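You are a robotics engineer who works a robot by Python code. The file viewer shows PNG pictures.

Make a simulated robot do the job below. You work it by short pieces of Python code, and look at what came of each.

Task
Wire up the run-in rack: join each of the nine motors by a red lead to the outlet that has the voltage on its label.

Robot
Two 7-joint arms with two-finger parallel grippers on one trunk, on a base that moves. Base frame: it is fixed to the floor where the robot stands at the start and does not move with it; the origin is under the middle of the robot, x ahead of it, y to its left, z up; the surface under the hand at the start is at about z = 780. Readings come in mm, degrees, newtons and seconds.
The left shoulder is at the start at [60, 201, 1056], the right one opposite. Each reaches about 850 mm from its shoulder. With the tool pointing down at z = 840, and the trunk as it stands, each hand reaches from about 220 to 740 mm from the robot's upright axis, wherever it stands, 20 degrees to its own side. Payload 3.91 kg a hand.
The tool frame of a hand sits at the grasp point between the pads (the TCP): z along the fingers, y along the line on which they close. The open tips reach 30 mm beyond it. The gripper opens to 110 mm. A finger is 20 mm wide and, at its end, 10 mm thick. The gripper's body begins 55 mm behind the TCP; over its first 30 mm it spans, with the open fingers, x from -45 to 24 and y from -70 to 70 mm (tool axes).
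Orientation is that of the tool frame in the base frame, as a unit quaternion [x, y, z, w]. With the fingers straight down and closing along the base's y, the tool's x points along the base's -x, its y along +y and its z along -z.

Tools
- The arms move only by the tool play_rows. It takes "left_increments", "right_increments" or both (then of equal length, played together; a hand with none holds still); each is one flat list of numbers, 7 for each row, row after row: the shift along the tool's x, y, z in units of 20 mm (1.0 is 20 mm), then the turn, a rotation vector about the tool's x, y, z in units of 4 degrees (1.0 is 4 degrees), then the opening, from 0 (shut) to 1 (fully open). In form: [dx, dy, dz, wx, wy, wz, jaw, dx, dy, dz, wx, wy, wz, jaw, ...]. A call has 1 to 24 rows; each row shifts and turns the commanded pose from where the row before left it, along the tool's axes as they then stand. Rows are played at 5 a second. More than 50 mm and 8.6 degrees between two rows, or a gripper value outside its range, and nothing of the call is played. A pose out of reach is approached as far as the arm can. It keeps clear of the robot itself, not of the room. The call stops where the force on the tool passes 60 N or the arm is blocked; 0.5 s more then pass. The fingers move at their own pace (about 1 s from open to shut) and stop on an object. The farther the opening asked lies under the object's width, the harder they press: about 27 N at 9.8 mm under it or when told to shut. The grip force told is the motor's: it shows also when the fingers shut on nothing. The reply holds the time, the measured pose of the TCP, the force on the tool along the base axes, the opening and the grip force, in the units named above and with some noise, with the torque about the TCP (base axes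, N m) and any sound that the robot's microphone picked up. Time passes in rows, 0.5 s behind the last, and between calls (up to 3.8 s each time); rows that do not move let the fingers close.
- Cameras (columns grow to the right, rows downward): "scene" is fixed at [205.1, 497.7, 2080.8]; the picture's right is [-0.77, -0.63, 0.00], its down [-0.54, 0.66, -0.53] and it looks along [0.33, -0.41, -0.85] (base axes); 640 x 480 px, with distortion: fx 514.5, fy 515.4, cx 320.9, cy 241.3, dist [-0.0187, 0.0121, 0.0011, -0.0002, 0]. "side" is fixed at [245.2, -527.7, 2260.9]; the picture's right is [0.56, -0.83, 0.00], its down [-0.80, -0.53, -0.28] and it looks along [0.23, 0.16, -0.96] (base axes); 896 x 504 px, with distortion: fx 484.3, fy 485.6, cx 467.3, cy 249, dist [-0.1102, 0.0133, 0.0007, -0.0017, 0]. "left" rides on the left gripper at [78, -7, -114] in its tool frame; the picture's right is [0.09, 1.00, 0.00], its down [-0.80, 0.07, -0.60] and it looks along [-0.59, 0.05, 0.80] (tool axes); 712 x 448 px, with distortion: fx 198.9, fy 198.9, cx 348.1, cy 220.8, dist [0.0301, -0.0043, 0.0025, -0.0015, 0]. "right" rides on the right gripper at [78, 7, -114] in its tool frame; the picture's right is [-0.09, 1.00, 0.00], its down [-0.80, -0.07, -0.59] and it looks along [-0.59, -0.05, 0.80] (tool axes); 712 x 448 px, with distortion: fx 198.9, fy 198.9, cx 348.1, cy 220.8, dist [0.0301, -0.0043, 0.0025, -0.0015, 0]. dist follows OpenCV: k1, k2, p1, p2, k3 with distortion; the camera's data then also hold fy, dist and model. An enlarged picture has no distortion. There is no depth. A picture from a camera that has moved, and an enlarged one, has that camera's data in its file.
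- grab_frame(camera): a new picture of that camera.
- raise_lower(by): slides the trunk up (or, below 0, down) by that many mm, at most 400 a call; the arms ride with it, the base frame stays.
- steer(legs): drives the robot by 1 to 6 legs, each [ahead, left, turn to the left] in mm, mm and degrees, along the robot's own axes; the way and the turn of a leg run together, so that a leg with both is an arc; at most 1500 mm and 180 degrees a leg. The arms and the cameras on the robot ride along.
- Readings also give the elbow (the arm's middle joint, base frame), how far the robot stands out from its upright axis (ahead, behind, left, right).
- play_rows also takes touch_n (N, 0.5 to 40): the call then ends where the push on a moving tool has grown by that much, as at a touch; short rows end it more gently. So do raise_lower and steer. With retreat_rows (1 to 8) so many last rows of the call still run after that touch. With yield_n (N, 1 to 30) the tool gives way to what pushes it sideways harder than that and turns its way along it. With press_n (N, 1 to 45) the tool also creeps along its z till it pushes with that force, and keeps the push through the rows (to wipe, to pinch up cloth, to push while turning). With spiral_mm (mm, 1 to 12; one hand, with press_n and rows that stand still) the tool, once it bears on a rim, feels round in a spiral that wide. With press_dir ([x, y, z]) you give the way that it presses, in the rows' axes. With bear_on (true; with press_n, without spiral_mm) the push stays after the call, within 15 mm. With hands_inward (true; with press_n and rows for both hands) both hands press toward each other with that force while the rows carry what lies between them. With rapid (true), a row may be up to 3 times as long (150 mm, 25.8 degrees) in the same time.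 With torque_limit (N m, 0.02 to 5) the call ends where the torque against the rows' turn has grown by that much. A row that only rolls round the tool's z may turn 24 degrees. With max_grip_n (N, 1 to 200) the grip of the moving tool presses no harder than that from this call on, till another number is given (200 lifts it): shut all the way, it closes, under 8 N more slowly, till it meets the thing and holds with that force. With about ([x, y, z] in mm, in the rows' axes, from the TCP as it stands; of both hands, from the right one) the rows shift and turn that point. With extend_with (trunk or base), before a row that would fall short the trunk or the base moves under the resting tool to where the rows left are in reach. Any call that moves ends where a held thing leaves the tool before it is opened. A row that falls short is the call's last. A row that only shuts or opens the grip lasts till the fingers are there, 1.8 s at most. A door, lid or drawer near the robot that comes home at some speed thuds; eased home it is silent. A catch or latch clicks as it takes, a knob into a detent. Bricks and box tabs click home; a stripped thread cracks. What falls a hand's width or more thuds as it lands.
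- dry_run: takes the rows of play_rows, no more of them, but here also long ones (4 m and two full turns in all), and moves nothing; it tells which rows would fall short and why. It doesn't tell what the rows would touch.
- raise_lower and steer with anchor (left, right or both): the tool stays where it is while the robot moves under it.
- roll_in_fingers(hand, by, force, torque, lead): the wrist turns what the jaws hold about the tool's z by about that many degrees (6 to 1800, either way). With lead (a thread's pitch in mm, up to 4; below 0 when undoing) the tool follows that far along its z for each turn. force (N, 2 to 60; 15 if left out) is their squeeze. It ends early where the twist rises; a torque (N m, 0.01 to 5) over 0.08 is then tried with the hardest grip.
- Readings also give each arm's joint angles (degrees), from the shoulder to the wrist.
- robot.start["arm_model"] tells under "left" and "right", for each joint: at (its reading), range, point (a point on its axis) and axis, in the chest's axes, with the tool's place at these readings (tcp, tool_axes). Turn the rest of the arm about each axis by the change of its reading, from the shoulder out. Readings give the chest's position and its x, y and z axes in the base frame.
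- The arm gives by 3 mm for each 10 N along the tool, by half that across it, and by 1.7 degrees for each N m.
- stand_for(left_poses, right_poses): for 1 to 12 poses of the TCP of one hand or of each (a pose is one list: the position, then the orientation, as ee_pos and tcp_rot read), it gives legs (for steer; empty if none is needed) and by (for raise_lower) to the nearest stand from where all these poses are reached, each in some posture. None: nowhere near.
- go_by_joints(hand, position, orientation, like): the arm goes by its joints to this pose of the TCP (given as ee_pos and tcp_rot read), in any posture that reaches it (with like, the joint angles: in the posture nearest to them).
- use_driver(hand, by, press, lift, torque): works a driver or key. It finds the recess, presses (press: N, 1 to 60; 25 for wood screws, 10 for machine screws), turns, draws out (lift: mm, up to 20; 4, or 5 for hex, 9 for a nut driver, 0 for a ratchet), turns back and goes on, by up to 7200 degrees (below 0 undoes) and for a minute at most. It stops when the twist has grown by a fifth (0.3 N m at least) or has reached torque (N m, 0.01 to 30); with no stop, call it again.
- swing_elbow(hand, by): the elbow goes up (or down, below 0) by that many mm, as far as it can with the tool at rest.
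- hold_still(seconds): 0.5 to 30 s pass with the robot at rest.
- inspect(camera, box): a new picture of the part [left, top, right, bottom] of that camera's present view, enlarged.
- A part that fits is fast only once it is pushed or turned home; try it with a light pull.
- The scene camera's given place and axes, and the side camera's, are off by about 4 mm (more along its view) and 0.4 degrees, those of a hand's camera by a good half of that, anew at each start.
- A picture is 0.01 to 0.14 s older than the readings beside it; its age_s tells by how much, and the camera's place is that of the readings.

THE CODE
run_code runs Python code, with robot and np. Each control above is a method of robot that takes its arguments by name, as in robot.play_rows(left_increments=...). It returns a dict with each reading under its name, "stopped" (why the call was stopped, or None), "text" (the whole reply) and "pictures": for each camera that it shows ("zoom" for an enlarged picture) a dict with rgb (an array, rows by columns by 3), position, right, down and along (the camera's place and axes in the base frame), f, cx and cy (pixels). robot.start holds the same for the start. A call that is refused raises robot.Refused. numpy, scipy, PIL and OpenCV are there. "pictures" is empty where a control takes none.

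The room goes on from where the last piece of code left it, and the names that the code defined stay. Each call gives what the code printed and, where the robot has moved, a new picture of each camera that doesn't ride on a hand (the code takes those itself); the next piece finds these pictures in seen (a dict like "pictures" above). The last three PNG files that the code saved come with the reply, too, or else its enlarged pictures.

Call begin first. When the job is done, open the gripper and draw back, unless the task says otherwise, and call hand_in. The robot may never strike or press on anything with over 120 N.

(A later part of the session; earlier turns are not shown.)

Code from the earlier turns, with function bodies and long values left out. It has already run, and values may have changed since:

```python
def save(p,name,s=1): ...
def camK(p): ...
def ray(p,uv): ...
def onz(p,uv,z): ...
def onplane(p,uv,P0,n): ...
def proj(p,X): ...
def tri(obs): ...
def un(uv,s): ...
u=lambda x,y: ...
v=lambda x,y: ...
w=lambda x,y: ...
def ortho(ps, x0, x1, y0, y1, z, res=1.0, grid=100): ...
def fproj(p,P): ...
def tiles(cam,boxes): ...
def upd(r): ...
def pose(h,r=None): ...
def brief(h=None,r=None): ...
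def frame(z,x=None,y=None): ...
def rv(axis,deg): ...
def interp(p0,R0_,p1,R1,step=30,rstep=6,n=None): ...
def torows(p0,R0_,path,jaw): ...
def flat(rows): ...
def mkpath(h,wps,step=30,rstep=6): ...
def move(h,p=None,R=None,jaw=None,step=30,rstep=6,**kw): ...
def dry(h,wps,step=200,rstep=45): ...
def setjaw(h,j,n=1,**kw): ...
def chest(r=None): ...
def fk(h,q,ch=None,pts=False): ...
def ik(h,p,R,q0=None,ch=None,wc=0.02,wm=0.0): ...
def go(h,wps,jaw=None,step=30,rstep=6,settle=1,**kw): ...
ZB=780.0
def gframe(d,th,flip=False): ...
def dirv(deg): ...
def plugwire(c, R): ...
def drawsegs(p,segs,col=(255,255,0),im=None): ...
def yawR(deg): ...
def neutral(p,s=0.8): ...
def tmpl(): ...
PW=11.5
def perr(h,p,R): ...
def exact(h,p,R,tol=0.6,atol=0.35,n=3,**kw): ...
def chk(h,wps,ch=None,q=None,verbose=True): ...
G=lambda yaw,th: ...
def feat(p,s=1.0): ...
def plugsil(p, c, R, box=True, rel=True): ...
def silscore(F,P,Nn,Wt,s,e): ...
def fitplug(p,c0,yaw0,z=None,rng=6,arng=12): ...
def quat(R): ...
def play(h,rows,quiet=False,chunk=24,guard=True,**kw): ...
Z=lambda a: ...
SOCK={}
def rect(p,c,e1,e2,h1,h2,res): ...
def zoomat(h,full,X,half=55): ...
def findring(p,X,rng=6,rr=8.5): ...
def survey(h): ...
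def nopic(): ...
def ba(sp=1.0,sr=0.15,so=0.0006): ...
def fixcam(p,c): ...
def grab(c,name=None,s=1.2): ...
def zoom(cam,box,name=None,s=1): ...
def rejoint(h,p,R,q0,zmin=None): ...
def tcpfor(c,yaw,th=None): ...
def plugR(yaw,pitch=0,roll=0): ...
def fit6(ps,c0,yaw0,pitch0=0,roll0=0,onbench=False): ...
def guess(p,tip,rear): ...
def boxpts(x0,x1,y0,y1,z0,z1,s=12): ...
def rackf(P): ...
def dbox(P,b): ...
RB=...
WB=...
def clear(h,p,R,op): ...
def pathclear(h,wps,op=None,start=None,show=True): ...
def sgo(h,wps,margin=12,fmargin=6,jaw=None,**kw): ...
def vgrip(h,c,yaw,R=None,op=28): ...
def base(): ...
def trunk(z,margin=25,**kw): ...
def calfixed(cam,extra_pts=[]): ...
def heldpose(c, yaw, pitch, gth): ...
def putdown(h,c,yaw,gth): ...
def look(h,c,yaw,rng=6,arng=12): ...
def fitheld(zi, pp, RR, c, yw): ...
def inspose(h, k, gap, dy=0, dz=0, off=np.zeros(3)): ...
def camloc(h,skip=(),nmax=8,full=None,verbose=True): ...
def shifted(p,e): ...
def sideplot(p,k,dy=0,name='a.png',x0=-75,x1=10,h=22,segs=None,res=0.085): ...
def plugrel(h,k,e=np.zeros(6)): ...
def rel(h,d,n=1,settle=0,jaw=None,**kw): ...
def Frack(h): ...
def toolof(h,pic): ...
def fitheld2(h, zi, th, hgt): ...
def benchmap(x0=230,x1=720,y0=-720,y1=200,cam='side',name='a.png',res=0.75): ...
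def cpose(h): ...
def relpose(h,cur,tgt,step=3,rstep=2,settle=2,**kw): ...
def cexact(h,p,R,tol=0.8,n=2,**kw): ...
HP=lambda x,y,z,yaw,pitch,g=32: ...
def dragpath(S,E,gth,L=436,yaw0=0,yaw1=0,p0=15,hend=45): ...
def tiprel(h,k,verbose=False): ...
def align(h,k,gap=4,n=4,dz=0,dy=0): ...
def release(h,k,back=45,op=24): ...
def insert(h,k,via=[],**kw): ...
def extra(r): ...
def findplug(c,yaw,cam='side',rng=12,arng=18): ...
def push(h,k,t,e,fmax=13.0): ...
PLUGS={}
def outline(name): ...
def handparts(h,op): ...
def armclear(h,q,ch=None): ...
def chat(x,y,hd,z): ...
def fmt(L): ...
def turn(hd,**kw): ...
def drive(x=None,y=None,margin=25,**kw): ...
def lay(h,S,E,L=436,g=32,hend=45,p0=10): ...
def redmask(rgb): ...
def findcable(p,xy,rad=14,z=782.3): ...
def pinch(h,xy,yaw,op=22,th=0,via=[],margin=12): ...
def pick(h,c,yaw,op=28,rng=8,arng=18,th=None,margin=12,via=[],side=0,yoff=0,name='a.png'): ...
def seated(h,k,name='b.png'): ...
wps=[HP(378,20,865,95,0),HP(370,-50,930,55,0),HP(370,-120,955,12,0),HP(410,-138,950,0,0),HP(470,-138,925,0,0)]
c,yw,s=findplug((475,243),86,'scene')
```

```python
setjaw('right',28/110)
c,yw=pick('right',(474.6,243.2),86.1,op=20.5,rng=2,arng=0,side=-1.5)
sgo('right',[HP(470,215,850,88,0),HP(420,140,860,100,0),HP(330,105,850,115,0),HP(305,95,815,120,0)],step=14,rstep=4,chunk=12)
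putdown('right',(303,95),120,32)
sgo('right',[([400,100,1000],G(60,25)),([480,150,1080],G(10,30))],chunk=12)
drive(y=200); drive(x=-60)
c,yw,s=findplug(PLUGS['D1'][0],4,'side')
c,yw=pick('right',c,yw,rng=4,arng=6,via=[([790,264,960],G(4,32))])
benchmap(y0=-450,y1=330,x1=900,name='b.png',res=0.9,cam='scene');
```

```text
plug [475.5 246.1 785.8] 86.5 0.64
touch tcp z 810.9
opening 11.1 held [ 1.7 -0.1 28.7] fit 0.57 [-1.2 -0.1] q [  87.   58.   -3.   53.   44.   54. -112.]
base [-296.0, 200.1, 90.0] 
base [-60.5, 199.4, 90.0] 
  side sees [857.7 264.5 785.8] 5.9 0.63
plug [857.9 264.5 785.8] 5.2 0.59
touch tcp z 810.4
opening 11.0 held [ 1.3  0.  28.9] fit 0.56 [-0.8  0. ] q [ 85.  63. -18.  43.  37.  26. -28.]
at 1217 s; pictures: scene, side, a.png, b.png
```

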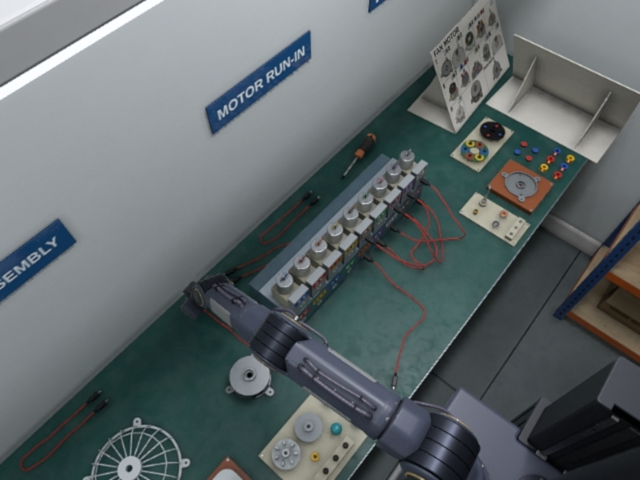

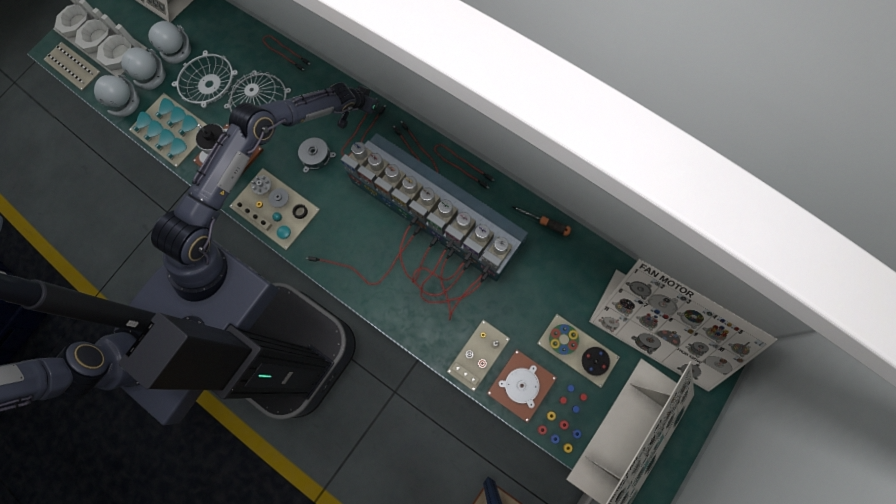

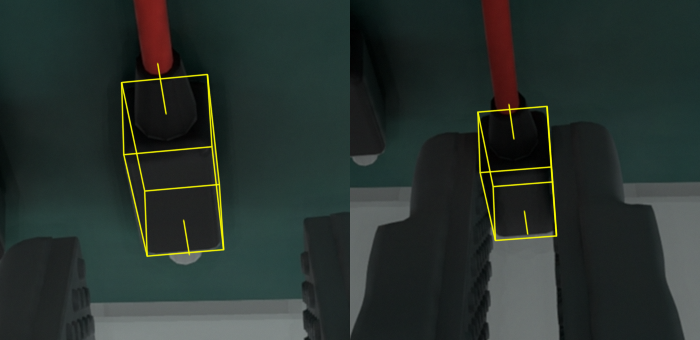

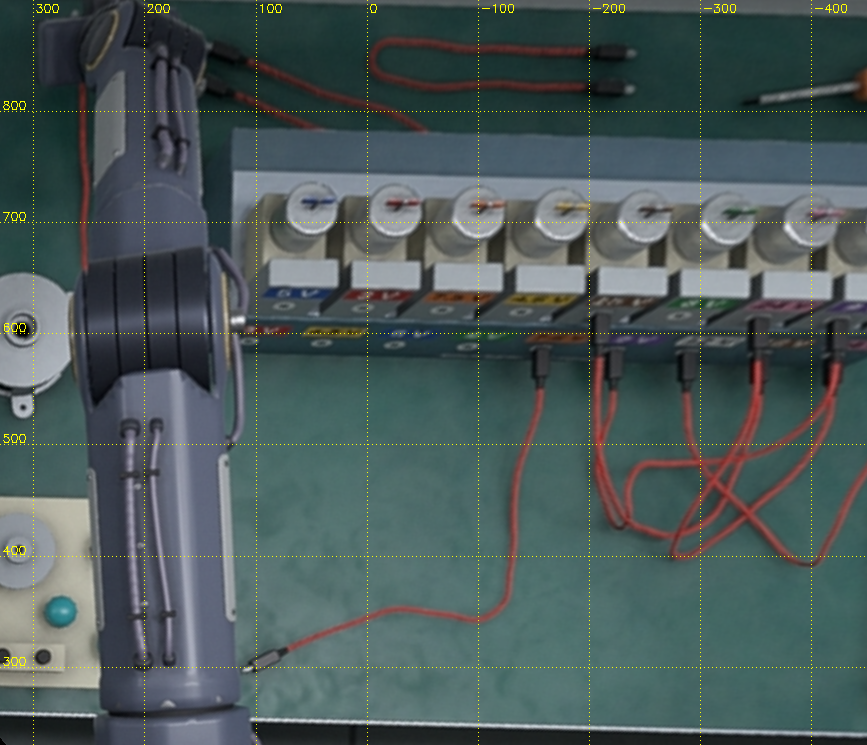

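```python
wps=[HP(840,265,900,4,0),HP(812,272,1050,2,0),HP(800,285,1200,0,3),HP(785,310,1305,0,8)]
chk('right',wps); sgo('right',wps,step=16,rstep=4,chunk=10)
drive(y=300); drive(x=-300); brief('right')
drive(y=170); sgo('right',[HP(538,390,1290,0,8)])
print(dry('right',dragpath((538,388),(515,-74),32,p0=10)))
drive(y=80,anchor='right')
lay('right',(538,388),(515,-74))
insert('right','O3')
sgo('right',[([480,-60,1000],G(0,20)),([470,20,1060],G(30,20))],chunk=12)
benchmap(y0=-350,y1=400,name='a.png',cam='scene');
```

```text
margin 42 at 9/10 [ 56.  16. -43.  44.  14.  63.  -1.] end [ 56.  16. -43.  44.  14.  63.  -1.]
base [-55.3, 298.6, 89.8] 
base [-300.4, 301.4, 89.9] 
right t=1231 p [ 526.4  411.3 1326.6] z [ 0.641 -0.008 -0.767] x [-0.767 -0.001 -0.641] F [-0.7  0.3 -0.5] open 10.9 grip 26.5 q [ 57  16 -39  45  10  62   1] stop: None
base [-301.8, 166.8, 89.7] 
every row is in reach
base [-301.5, 77.3, 89.8] 
margin 30 at 14/15 [ 99.  55. -28.  66.  84.  34. -79.] end [ 99.  55. -28.  66.  84.  34. -79.]
right t=1255 p [501.9 -72.9 851. ] z [ 0.532 -0.002 -0.847] x [-0.847  0.001 -0.532] F [-0.8 -0.4 -0.1] open 10.9 grip 26.6 q [112  52  -3  66  61  23 -72] stop: None
  tip [-9.6 -0.9  1.3] ang [0.  0.1] rings 4
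  tip [-3.9 -0.7 -0.7] ang [-0.   0.1] rings 4
  tip [-3.7  0.3 -0.1] ang [ 0.  -0.3] rings 4
  push -1.8:-1,-0,-1 1.4:-3,1,0 1.4:-3,1,0 3.1:-5,1,-0 3.1:-6,2,1 4.5:-9,0,2 6.7:-8,1,2 SNAP 7.6:-8,0,1 8.0:-10,-0,1 9.0:-14,0,2
  pull test [ 2.7 -0.6 -3. ]
at 1286 s; pictures: scene, side, c.png, b.png, a.png
```

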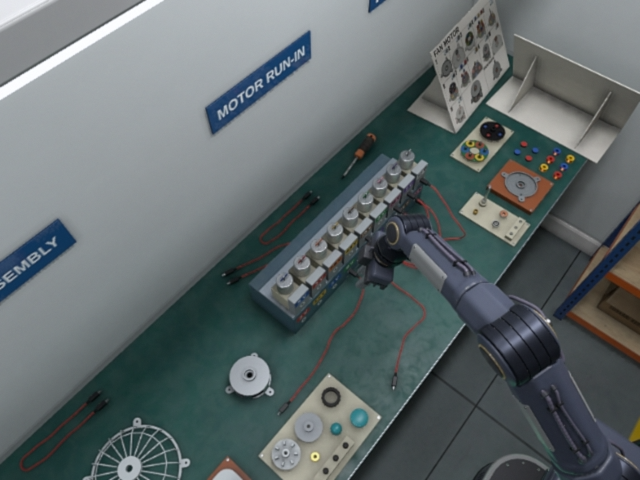

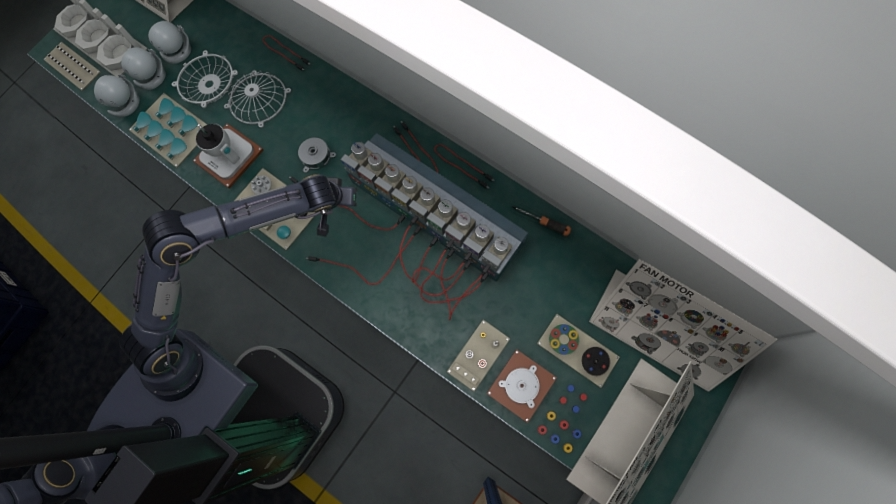

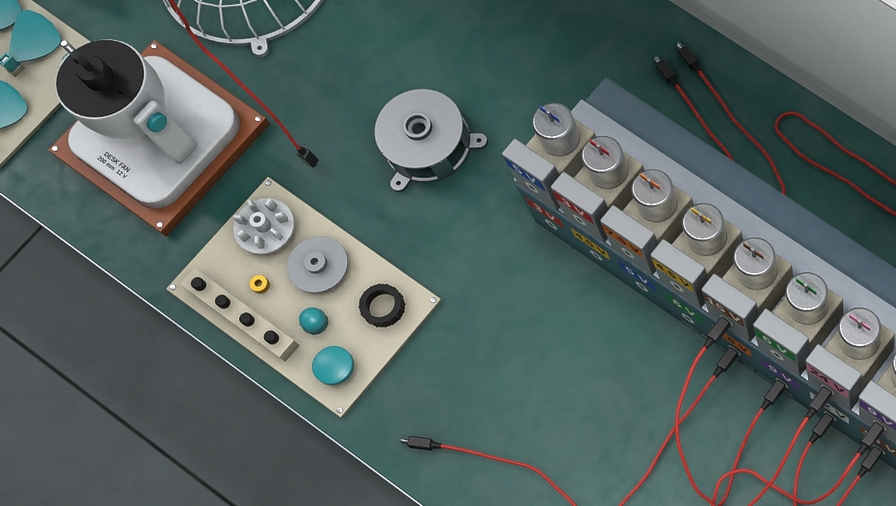

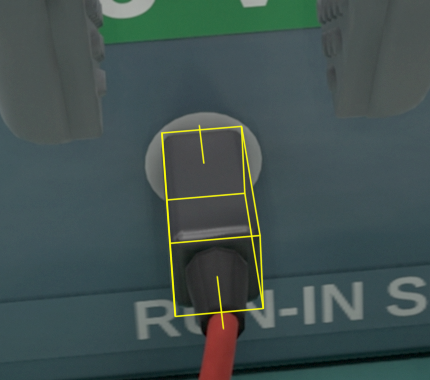

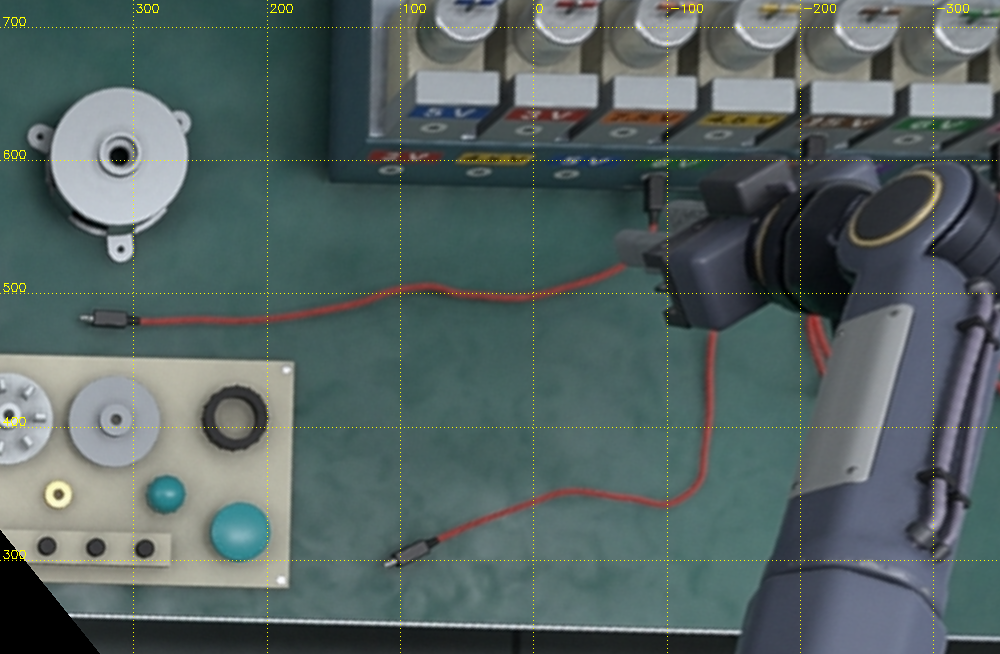

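```python
import inspect as _i
for k,v in WB.items(): print(k,v)
for k,v in RB.items(): print(k,v)
grab('scene','a.png'); grab('side','b.png')
```

```text
fanmotor sign (622, 830, -1165, -725, 780, 1050)
parked sign (185, 605, -1130, -925, 780, 1050)
bearing plate (250, 446, -562, -455, 780, 788)
shaft (401, 411, -539, -529, 780, 870)
orange plate (265, 428, -740, -585, 780, 820)
coil plate (472, 588, -868, -634, 780, 812)
coils (250, 430, -885, -760, 780, 800)
screwdriver (795, 852, -545, -425, 780, 815)
fan motor (535, 655, 235, 360, 780, 845)
parts plate (279, 450, 180, 440, 780, 788)
fan stand (320, 515, 480, 640, 780, 830)
guard1 (555, 750, 545, 745, 780, 850)
guard2 (480, 720, 760, 990, 780, 850)
blades (285, 470, 690, 970, 780, 820)
shelf (-1000, -20, -1250, -815, 0, 2000)
sidewall (-1000, 1000, -1300, -1200, 0, 2500)
housings (280, 730, 1010, 1260, 780, 950)
bearing parts (255, 420, -552, -468, 780, 808)
fan head (350, 480, 500, 640, 780, 990)
parts (285, 432, 188, 432, 780, 815)
rack (0, 160, -290, 290, 700, 886)
blocks (0, 26, -284, 284, 880, 962)
motors (24, 86, -282, 282, 880, 997)
bench (-333, 330, -1065, 2000, 700, 780)
wall (316, 400, -2000, 2500, 0, 2000)
at 1286 s; pictures: a.png, b.png
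```

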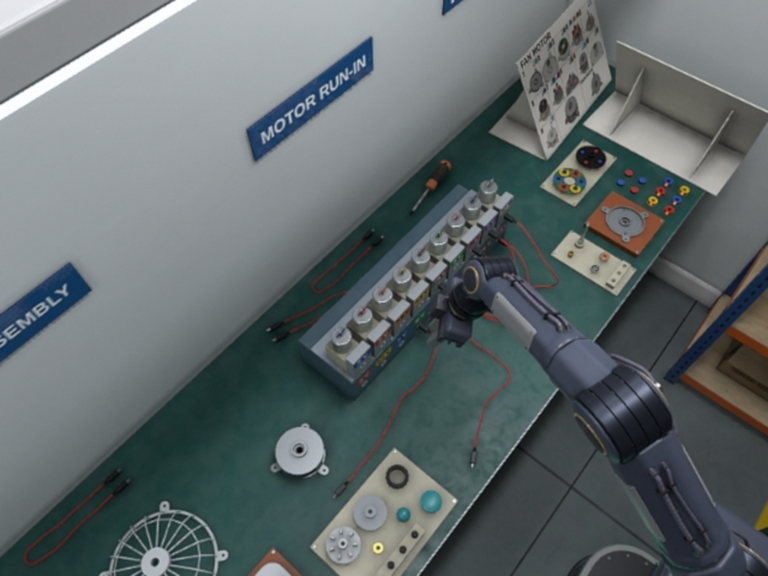

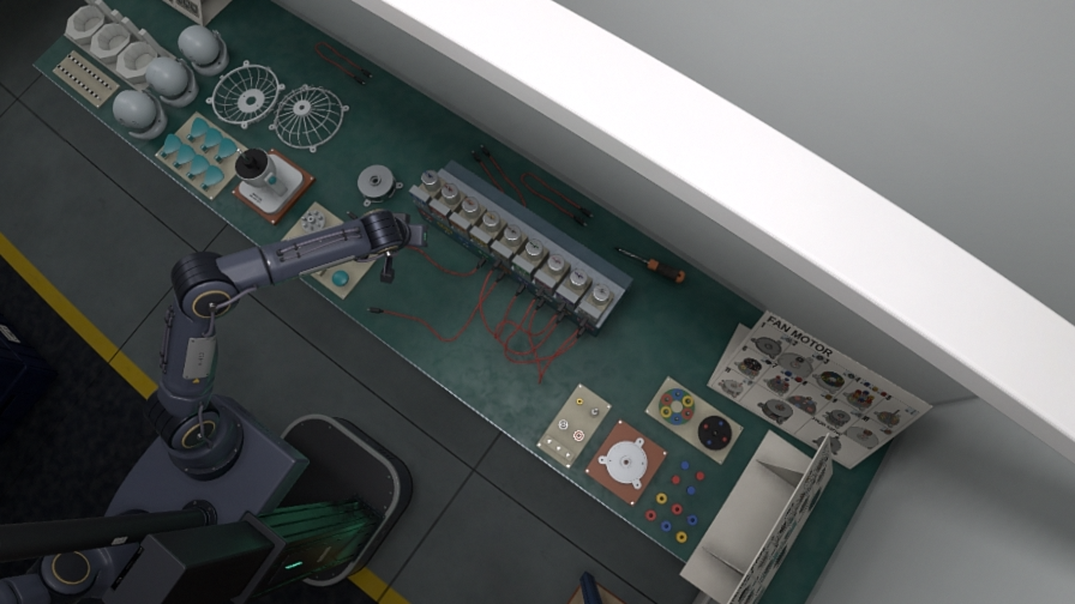

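```python
c,yw,s=findplug((481,317),88,'scene')
brief('right'); print(base())
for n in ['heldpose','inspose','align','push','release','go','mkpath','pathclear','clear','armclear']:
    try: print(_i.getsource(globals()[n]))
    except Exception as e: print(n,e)
cc=np.r_[c[:2],ZB+PW/2]
for yo in (0,-8,8):
    print(yo,fmt(clear('right',*tcpfor(cc,yw+yo),24)))
w=[(np.array([460,150,1000.]),G(60,28)),tcpfor(cc+[0,0,100],yw),tcpfor(cc,yw)]
chk('right',w)
```

```text
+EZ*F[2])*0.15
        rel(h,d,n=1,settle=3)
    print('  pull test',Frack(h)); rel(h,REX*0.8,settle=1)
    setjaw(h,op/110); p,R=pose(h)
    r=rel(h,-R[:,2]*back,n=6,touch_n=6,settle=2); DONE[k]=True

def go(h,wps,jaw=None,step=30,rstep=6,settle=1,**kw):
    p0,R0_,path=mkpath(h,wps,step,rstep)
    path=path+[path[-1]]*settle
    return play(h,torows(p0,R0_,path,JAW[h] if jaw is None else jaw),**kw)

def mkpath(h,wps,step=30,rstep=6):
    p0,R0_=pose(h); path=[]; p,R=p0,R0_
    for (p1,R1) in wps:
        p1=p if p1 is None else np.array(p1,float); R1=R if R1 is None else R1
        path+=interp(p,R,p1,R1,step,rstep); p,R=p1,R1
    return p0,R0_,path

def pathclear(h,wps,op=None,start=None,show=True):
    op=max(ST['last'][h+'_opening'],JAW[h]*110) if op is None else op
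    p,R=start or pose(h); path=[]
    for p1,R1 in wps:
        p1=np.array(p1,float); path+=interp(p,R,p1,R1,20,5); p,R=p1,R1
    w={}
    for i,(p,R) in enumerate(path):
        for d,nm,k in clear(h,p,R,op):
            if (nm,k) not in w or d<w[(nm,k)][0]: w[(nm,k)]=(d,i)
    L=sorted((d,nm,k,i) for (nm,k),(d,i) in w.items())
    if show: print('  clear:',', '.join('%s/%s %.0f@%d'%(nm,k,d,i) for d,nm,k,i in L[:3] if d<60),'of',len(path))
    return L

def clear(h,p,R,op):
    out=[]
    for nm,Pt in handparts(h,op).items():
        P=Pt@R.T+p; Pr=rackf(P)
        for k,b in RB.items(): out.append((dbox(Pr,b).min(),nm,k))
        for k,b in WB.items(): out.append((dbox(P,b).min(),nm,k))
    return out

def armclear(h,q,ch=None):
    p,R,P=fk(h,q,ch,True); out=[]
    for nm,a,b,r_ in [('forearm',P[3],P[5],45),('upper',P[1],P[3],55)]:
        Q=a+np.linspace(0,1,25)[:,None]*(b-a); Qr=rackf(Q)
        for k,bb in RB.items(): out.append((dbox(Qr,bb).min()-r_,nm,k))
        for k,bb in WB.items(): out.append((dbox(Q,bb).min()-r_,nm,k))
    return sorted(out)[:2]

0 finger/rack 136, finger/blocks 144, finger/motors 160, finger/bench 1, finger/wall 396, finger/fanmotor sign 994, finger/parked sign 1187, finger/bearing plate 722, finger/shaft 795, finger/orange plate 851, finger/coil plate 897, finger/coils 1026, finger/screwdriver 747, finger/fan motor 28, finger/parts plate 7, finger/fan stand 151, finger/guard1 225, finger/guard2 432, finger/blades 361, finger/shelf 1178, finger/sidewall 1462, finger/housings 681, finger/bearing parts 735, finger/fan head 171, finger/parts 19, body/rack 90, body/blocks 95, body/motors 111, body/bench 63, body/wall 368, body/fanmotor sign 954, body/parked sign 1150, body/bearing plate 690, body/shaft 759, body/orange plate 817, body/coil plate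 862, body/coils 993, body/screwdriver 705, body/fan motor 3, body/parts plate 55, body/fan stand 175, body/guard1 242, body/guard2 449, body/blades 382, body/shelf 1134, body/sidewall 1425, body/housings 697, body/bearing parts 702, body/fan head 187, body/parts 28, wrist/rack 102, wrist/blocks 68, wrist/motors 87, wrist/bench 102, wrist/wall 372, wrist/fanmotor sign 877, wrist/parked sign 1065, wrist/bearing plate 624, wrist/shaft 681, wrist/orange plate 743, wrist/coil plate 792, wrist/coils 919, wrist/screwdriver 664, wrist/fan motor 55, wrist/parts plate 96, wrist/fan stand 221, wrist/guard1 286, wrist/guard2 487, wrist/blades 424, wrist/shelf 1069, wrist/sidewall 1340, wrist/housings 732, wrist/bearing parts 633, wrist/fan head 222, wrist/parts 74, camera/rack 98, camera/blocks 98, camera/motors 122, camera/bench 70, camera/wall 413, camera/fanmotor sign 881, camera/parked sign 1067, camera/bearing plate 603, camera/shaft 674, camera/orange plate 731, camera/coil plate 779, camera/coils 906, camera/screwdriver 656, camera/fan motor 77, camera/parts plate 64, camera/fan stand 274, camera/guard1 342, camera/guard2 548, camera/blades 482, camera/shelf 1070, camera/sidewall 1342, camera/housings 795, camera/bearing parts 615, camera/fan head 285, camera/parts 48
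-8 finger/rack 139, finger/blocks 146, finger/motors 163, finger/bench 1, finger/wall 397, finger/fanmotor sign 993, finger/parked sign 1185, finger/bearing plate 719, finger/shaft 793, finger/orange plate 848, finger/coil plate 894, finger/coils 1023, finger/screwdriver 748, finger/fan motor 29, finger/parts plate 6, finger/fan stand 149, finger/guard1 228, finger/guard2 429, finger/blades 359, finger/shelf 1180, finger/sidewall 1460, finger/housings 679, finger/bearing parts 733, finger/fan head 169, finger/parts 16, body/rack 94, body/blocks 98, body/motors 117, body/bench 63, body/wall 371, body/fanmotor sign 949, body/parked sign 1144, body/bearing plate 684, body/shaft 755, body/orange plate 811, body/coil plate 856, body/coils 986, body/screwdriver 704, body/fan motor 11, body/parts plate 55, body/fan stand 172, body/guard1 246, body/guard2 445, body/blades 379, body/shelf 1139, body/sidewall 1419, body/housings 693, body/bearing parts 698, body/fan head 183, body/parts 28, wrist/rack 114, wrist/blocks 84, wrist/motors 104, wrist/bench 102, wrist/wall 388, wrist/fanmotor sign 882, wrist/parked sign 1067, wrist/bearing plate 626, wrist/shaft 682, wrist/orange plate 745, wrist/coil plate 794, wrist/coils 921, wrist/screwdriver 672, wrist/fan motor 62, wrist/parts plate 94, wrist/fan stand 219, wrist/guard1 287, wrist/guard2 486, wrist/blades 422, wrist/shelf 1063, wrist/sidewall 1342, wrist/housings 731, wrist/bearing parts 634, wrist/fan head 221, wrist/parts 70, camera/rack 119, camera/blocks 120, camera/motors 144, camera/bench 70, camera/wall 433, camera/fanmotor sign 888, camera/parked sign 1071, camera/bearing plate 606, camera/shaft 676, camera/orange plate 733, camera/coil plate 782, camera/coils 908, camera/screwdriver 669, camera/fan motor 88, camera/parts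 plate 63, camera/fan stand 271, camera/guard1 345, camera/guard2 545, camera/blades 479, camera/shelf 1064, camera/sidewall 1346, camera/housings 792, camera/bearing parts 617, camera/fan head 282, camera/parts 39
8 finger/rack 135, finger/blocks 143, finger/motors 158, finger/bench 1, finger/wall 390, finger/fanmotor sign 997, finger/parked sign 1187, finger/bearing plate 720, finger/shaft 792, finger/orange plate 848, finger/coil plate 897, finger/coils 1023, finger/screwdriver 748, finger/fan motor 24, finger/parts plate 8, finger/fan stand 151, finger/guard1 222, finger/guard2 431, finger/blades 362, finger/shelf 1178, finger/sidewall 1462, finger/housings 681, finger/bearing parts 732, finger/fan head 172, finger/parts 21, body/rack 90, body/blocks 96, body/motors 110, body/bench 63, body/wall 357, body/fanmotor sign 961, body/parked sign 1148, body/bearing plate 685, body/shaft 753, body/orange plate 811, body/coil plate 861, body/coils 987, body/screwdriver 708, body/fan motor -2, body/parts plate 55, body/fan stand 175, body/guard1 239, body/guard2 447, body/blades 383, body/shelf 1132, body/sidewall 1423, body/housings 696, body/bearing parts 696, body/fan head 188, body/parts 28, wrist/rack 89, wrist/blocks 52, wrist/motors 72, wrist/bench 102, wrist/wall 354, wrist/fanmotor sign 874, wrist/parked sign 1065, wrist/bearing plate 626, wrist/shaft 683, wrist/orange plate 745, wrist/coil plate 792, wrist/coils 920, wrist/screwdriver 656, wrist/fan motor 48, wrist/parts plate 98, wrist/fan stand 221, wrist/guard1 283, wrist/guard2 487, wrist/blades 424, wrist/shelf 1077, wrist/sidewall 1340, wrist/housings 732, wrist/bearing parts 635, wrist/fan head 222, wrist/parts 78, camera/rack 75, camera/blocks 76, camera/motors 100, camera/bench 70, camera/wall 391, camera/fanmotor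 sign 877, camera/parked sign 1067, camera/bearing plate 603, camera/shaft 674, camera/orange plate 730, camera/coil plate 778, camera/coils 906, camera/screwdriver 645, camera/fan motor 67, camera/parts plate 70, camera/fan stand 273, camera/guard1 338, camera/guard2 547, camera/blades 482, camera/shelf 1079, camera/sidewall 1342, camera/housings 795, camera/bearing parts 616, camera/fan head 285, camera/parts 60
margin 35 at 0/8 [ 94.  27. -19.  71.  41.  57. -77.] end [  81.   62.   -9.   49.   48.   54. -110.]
at 1286 s; pictures: 1764_zoom.png
```

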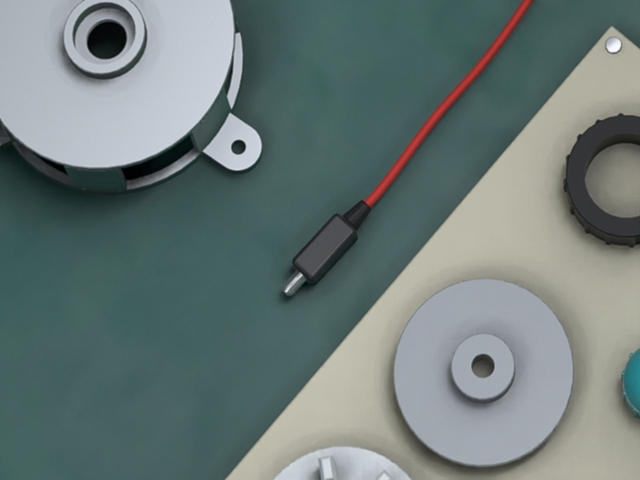

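```python
print(c,yw,s)
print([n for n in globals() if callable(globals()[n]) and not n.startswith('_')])
f1=grab('scene'); f2=grab('side')
z1=zoomat('scene',f1,np.array([595,297,820.]),100); z2=zoomat('side',f2,np.array([595,297,820.]),100)
save(z1,'a.png'); save(z2,'b.png')
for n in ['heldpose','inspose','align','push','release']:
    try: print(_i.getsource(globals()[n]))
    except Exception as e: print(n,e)
```

```text
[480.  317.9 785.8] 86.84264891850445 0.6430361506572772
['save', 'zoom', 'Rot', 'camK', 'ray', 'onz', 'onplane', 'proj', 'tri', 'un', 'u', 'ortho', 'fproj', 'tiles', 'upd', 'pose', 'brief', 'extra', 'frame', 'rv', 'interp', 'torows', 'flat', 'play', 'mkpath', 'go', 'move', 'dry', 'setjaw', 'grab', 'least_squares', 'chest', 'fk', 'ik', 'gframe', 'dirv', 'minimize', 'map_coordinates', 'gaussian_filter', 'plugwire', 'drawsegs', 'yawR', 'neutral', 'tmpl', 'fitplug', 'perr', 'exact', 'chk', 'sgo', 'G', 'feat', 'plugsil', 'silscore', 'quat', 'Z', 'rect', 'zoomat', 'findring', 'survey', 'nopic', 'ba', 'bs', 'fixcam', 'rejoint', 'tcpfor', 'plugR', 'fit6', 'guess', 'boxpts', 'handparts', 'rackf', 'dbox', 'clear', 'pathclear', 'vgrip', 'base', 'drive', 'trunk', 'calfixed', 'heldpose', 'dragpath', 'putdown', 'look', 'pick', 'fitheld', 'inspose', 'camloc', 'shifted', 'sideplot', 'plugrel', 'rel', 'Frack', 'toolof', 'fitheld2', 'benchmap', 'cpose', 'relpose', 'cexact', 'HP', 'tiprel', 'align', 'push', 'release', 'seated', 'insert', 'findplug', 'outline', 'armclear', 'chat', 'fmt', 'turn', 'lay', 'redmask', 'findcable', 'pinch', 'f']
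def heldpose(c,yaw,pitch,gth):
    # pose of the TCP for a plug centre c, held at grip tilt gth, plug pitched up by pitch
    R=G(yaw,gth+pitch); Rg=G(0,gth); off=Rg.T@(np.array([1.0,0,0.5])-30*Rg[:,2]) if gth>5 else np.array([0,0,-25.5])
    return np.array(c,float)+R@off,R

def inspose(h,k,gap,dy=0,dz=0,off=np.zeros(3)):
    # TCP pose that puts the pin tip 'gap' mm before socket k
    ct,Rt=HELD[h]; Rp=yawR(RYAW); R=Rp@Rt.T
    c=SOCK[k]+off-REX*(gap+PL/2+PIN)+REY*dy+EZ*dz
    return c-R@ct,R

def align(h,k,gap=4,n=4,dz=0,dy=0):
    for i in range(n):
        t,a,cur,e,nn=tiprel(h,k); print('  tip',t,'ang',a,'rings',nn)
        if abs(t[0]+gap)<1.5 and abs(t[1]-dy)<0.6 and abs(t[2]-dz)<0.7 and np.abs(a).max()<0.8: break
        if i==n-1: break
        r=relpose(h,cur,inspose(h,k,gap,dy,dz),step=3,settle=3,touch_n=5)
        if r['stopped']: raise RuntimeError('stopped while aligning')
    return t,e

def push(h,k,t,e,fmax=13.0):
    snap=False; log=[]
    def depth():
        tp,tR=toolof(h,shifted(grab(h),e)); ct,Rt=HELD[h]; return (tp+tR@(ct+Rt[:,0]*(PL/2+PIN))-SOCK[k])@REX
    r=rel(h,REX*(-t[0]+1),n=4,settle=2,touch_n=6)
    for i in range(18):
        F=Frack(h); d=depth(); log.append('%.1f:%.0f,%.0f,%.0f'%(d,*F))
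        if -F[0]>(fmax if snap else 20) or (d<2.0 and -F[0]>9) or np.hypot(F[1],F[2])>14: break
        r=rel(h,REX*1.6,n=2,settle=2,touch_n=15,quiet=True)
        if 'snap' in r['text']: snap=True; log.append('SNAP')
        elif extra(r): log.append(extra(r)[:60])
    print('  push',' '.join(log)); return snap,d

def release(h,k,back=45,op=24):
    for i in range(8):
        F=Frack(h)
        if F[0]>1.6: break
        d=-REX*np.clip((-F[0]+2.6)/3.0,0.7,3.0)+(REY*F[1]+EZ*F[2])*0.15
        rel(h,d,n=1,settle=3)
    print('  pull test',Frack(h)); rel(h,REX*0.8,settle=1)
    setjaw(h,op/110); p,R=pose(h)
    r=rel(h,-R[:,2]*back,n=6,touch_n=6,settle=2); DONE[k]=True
at 1286 s; pictures: a.png, b.png
```

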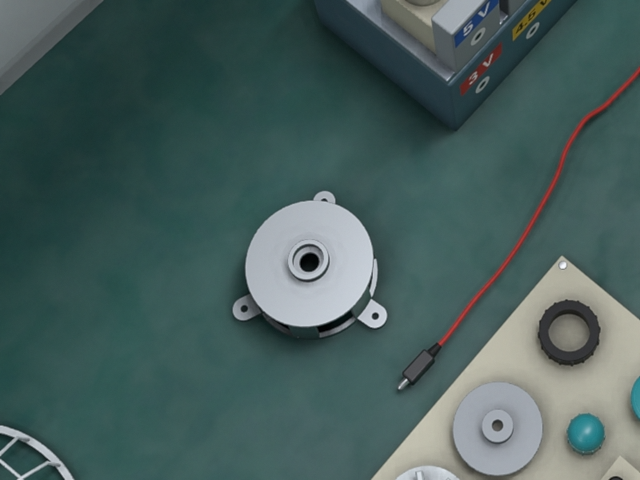

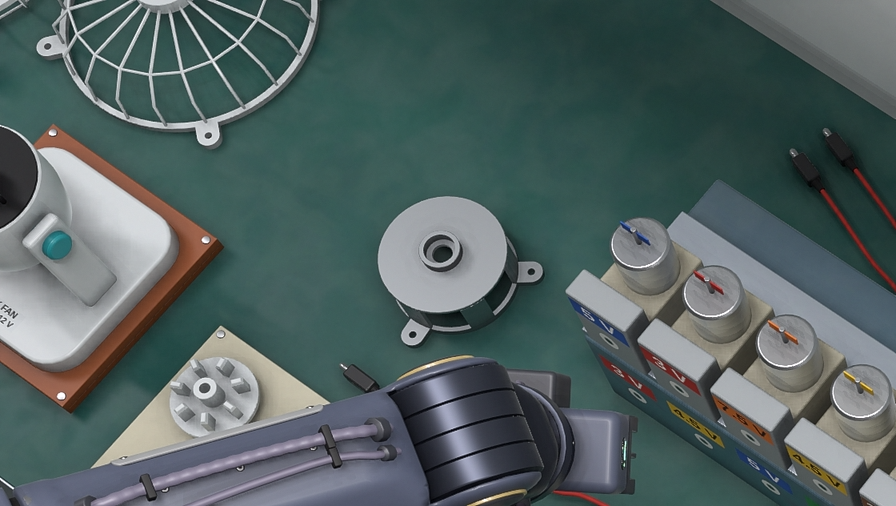

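```python
print(tri([(z1,(310,256)),(z2,(442,254))]), tri([(z1,(308,259)),(z2,(440,249))]))
X,_=tri([(z1,(310,262)),(z2,(442,254))]);print(X,_)
for uv in [(246,262),(374,262),(310,200),(310,326)]: print(onz(z1,uv,X[2]))
```

```text
(array([592.1, 312.6, 824.4]), array([1., 1.])) (array([592.8, 315.5, 825.6]), array([0.4, 0.4]))
[591.9 315.4 819.1] [0.4 0.4]
[630.5 346.6 819.1]
[552.6 284.1 819.1]
[625.7 278.7 819.1]
[557.7 351.6 819.1]
at 1286 s; pictures: none, as the robot has not moved
```

```python
WB['fan motor']=(540,645,262,368,780,831)
WB['motor ears']=(520,660,240,385,780,790)
cc=np.r_[c[:2],ZB+PW/2]
print(fmt(sorted(clear('right',*tcpfor(cc,yw-3),24))[:5]))
c,yw=pick('right',c,yw,op=24,via=[(np.array([450,150,1020.]),G(55,28)),tcpfor(cc+[0,0,110],yw)],yoff=-3)
```

```text
finger/bench 1, finger/parts plate 7, finger/motor ears 17, finger/parts 18, body/fan motor 21
plug [481.3 318.3 785.8] 87.0 0.65
touch tcp z 810.9
opening 11.0 held [-0.1 -0.1 29.7] fit 0.59 [ 0.8 -0.1] q [  85.   58.    2.   53.   38.   50. -104.]
at 1311 s; pictures: scene, side, a.png
```

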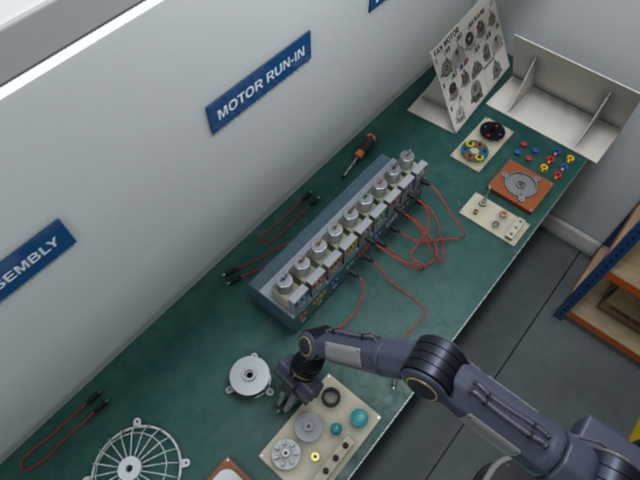

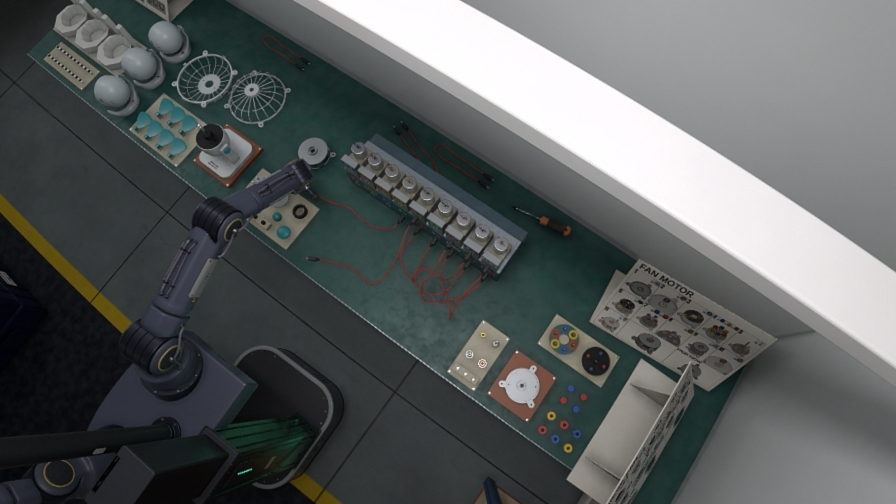

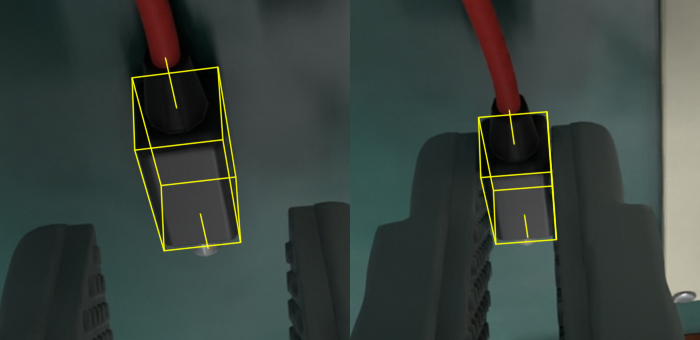

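```python
sgo('right',[HP(478,295,870,86,0),HP(440,200,930,70,0),HP(400,130,950,55,0)],step=14,chunk=12)
drive(y=-50)
yM=SOCK['M5'][1]
w=[HP(375,-90,960,30,0),HP(370,yM+20,958,12,0),HP(410,yM,950,0,0),HP(470,yM,928,0,0)]
chk('right',w)
sgo('right',w,step=14,chunk=12); brief('right')
grab('right','a.png'); zoom('side',[290,170,560,340],'b.png')
```

```text
base [-302.0, -48.1, 89.7] 
margin 27 at 0/7 [ 102.   22.  -10.  100.   66.   43. -112.] end [ 90.  41. -44.  81.  86.  44. -81.]
right t=1330 p [ 454.4 -201.   952.6] z [ 0.532 -0.003 -0.847] x [-0.847 -0.003 -0.532] F [ 0.  -0.2 -0.7] open 11.0 grip 26.8 q [104  36 -20  82  72  33 -78] stop: None
at 1330 s; pictures: scene, side, a.png, b.png
```

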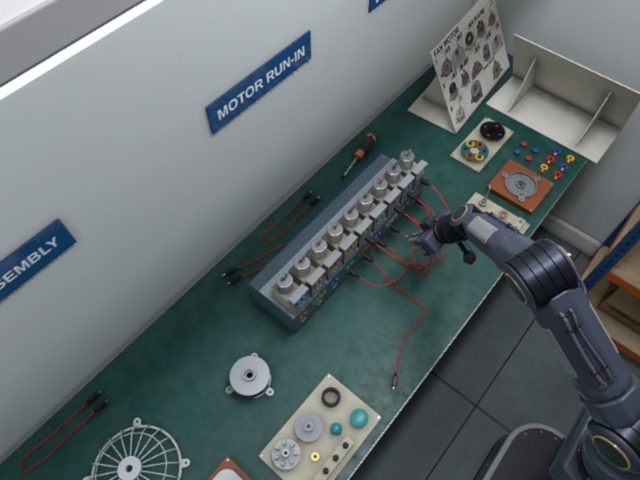

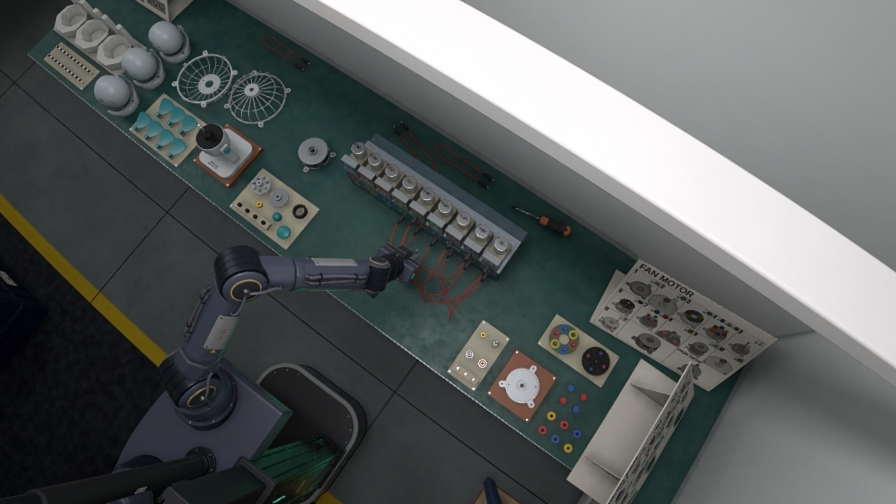

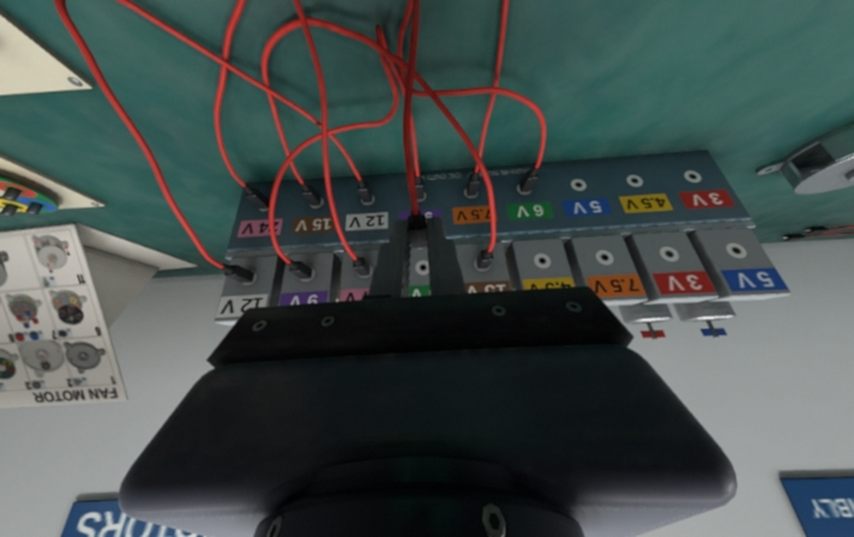

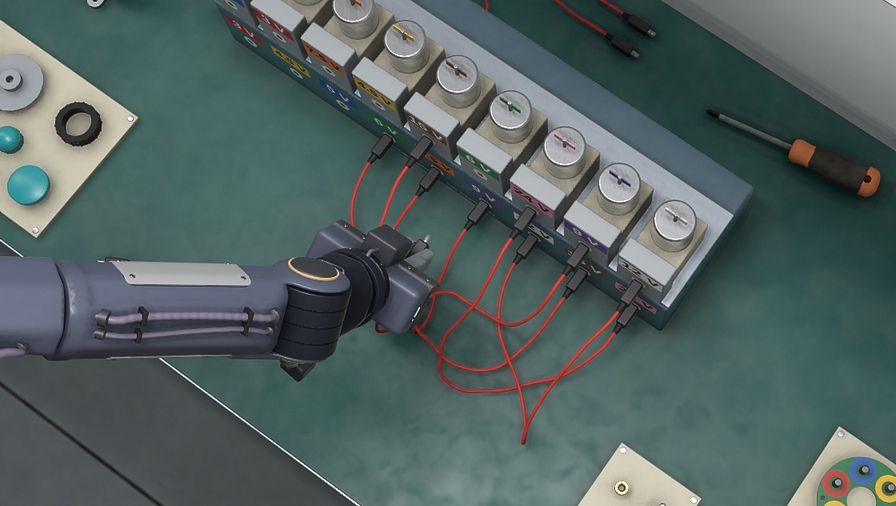

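```python
insert('right','M5'); brief('right')
```

```text
tip [-9.4  0.2  0.1] ang [-0.1 -0.1] rings 6
  tip [-3.8 -1.   0.6] ang [-0.1  0.2] rings 6
  tip [-4.1  1.   0.3] ang [ 0.4 -0.3] rings 6
  tip [-4.   0.2  0.2] ang [-0.1  0.1] rings 6
  push 0.3:-1,1,-2 1.8:-3,-0,-0 2.6:-3,-0,0 4.0:-4,-1,0 4.2:-8,-0,-2 6.4:-8,1,-2 6.4:-12,1,-2 SNAP 10.1:-9,1,-1 10.4:-9,-0,-2 10.2:-11,1,-2 9.6:-15,1,1
  pull test [ 4.3 -1.5 -3.2]
right t=1356 p [ 521.4 -202.   977.8] z [ 0.532 -0.012 -0.847] x [-0.846  0.026 -0.532] F [0.  0.6 0.9] open 24.2 grip 0.1 q [100  42 -27  64  61  40 -57] stop: None
at 1356 s; pictures: scene, side, b.png
```

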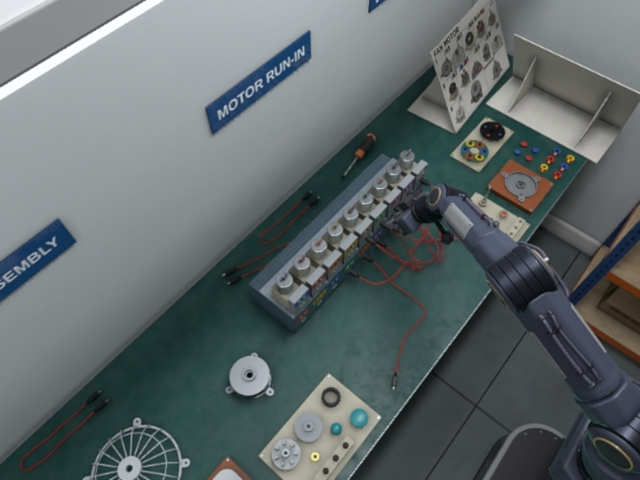

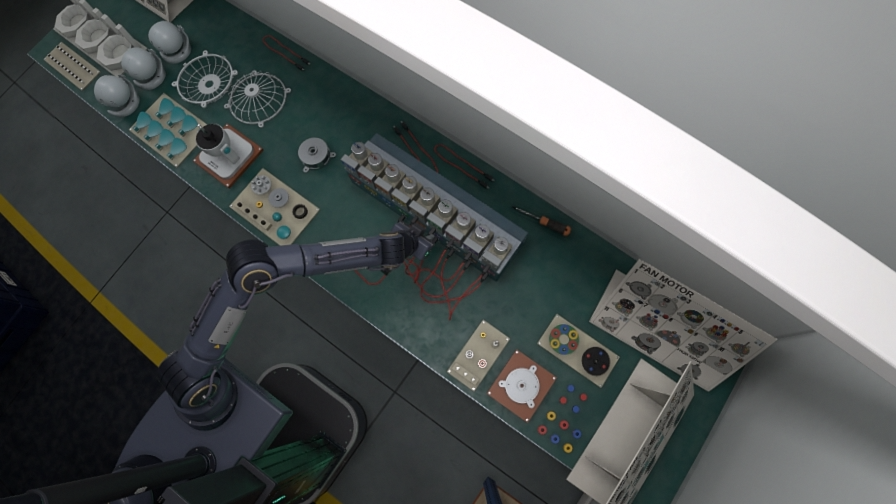

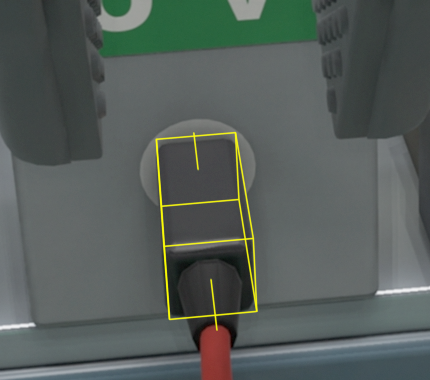

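```python
sgo('right',[(np.array([480,yM,1040.]),G(0,20))],step=20)
import linecache
print(insert.__code__.co_filename, pinch.__code__.co_filename)
ks=[k for k in linecache.cache if not k.endswith('.py') or 'piece' in k or 'code' in k.split('/')[-1]]
print(ks[-14:])
print(globals().get('S'),globals().get('E'))
```

```text
code65 code81
['code87', 'code88', 'code89', 'code90', 'code91', 'code92', 'code93', 'code94', 'code95', 'code96', 'code97', 'code98', 'code99', 'code100']
None [array([ 474.8,  -39.2, 1047.2]), array([ 472.4, -101.1, 1047.3]), array([ 468.2, -209.9, 1047.5])]
at 1358 s; pictures: scene, side
```

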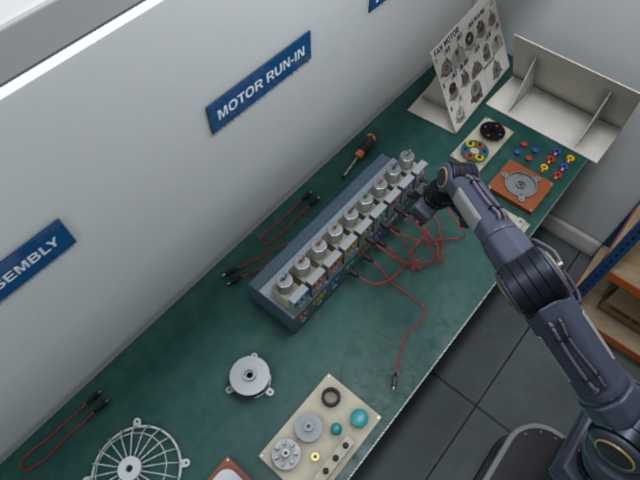

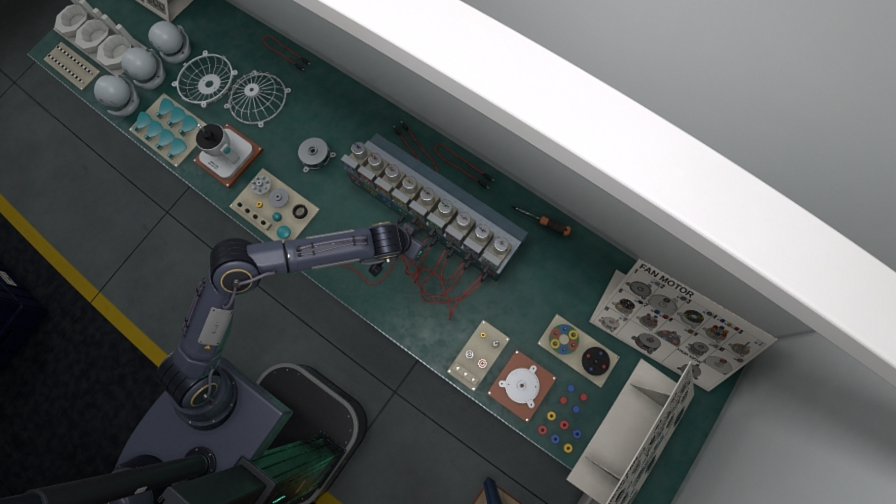

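```python
def f5(L,n=4): return fmt([l for l in sorted(L) if not(l[1]=='finger' and l[2]=='bench')][:n])
for k in ['E1','E2','F1','F2','A1','A2']:
    c,yw,s=PLUGS[k]
    for yo in (-15,-8,0,8,15,22):
        print(k,yo,f5(clear('right',*tcpfor(c,yw+yo),26),3))
benchmap(x0=680,x1=920,y0=-300,y1=200,cam='side',name='a.png',res=0.5);
```

```text
E1 -15 camera/rack -8, body/rack 12, body/wall 13
E1 -8 body/wall 8, camera/rack 8, body/rack 17
E1 0 body/wall 2, finger/wall 22, body/rack 26
E1 8 body/wall -3, wrist/wall 17, finger/wall 20
E1 15 body/wall -7, wrist/wall 3, finger/wall 19
E1 22 body/wall -12, wrist/wall -12, finger/wall 17
E2 -15 camera/rack -28, body/rack -12, wrist/rack 6
E2 -8 camera/rack -19, body/rack -9, wrist/rack 13
E2 0 camera/rack -3, body/rack -2, wrist/rack 21
E2 8 body/rack 6, camera/rack 18, body/wall 27
E2 15 body/rack 16, body/wall 23, wrist/wall 32
E2 22 body/wall 18, wrist/wall 18, body/rack 24
F1 -15 wrist/wall -42, body/wall -40, camera/wall -32
F1 -8 wrist/wall -35, body/wall -30, camera/wall -13
F1 0 body/wall -18, wrist/wall -17, camera/wall 9
F1 8 body/wall -14, wrist/wall -1, finger/wall 11
F1 15 body/wall -10, finger/wall 12, wrist/wall 14
F1 22 body/wall -6, finger/wall 13, wrist/wall 29
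F2 -15 wrist/wall -19, body/wall -8, camera/wall -1
F2 -8 wrist/wall -4, body/wall 1, camera/wall 18
F2 0 body/wall 13, wrist/wall 15, body/rack 30
F2 8 body/wall 17, body/rack 19, wrist/wall 31
F2 15 body/rack 9, body/wall 21, camera/rack 32
F2 22 body/rack 1, camera/rack 13, body/wall 26
A1 -15 wrist/wall -42, body/wall -40, camera/wall -35
A1 -8 wrist/wall -37, body/wall -31, camera/wall -16
A1 0 body/wall -19, wrist/wall -19, camera/wall 6
A1 8 body/wall -13, wrist/wall -2, finger/wall 13
A1 15 body/wall -10, wrist/wall 12, finger/wall 14
A1 22 body/wall -5, finger/wall 15, wrist/wall 27
A2 -15 wrist/wall -20, body/wall -8, camera/wall -3
A2 -8 wrist/wall -5, body/wall 1, camera/wall 16
A2 0 body/wall 13, wrist/wall 13, body/guard1 35
A2 8 body/wall 19, body/guard1 27, wrist/wall 29
A2 15 body/guard1 19, body/wall 22, wrist/wall 44
A2 22 body/guard1 13, body/wall 27, camera/guard1 28
at 1358 s; pictures: a.png
```

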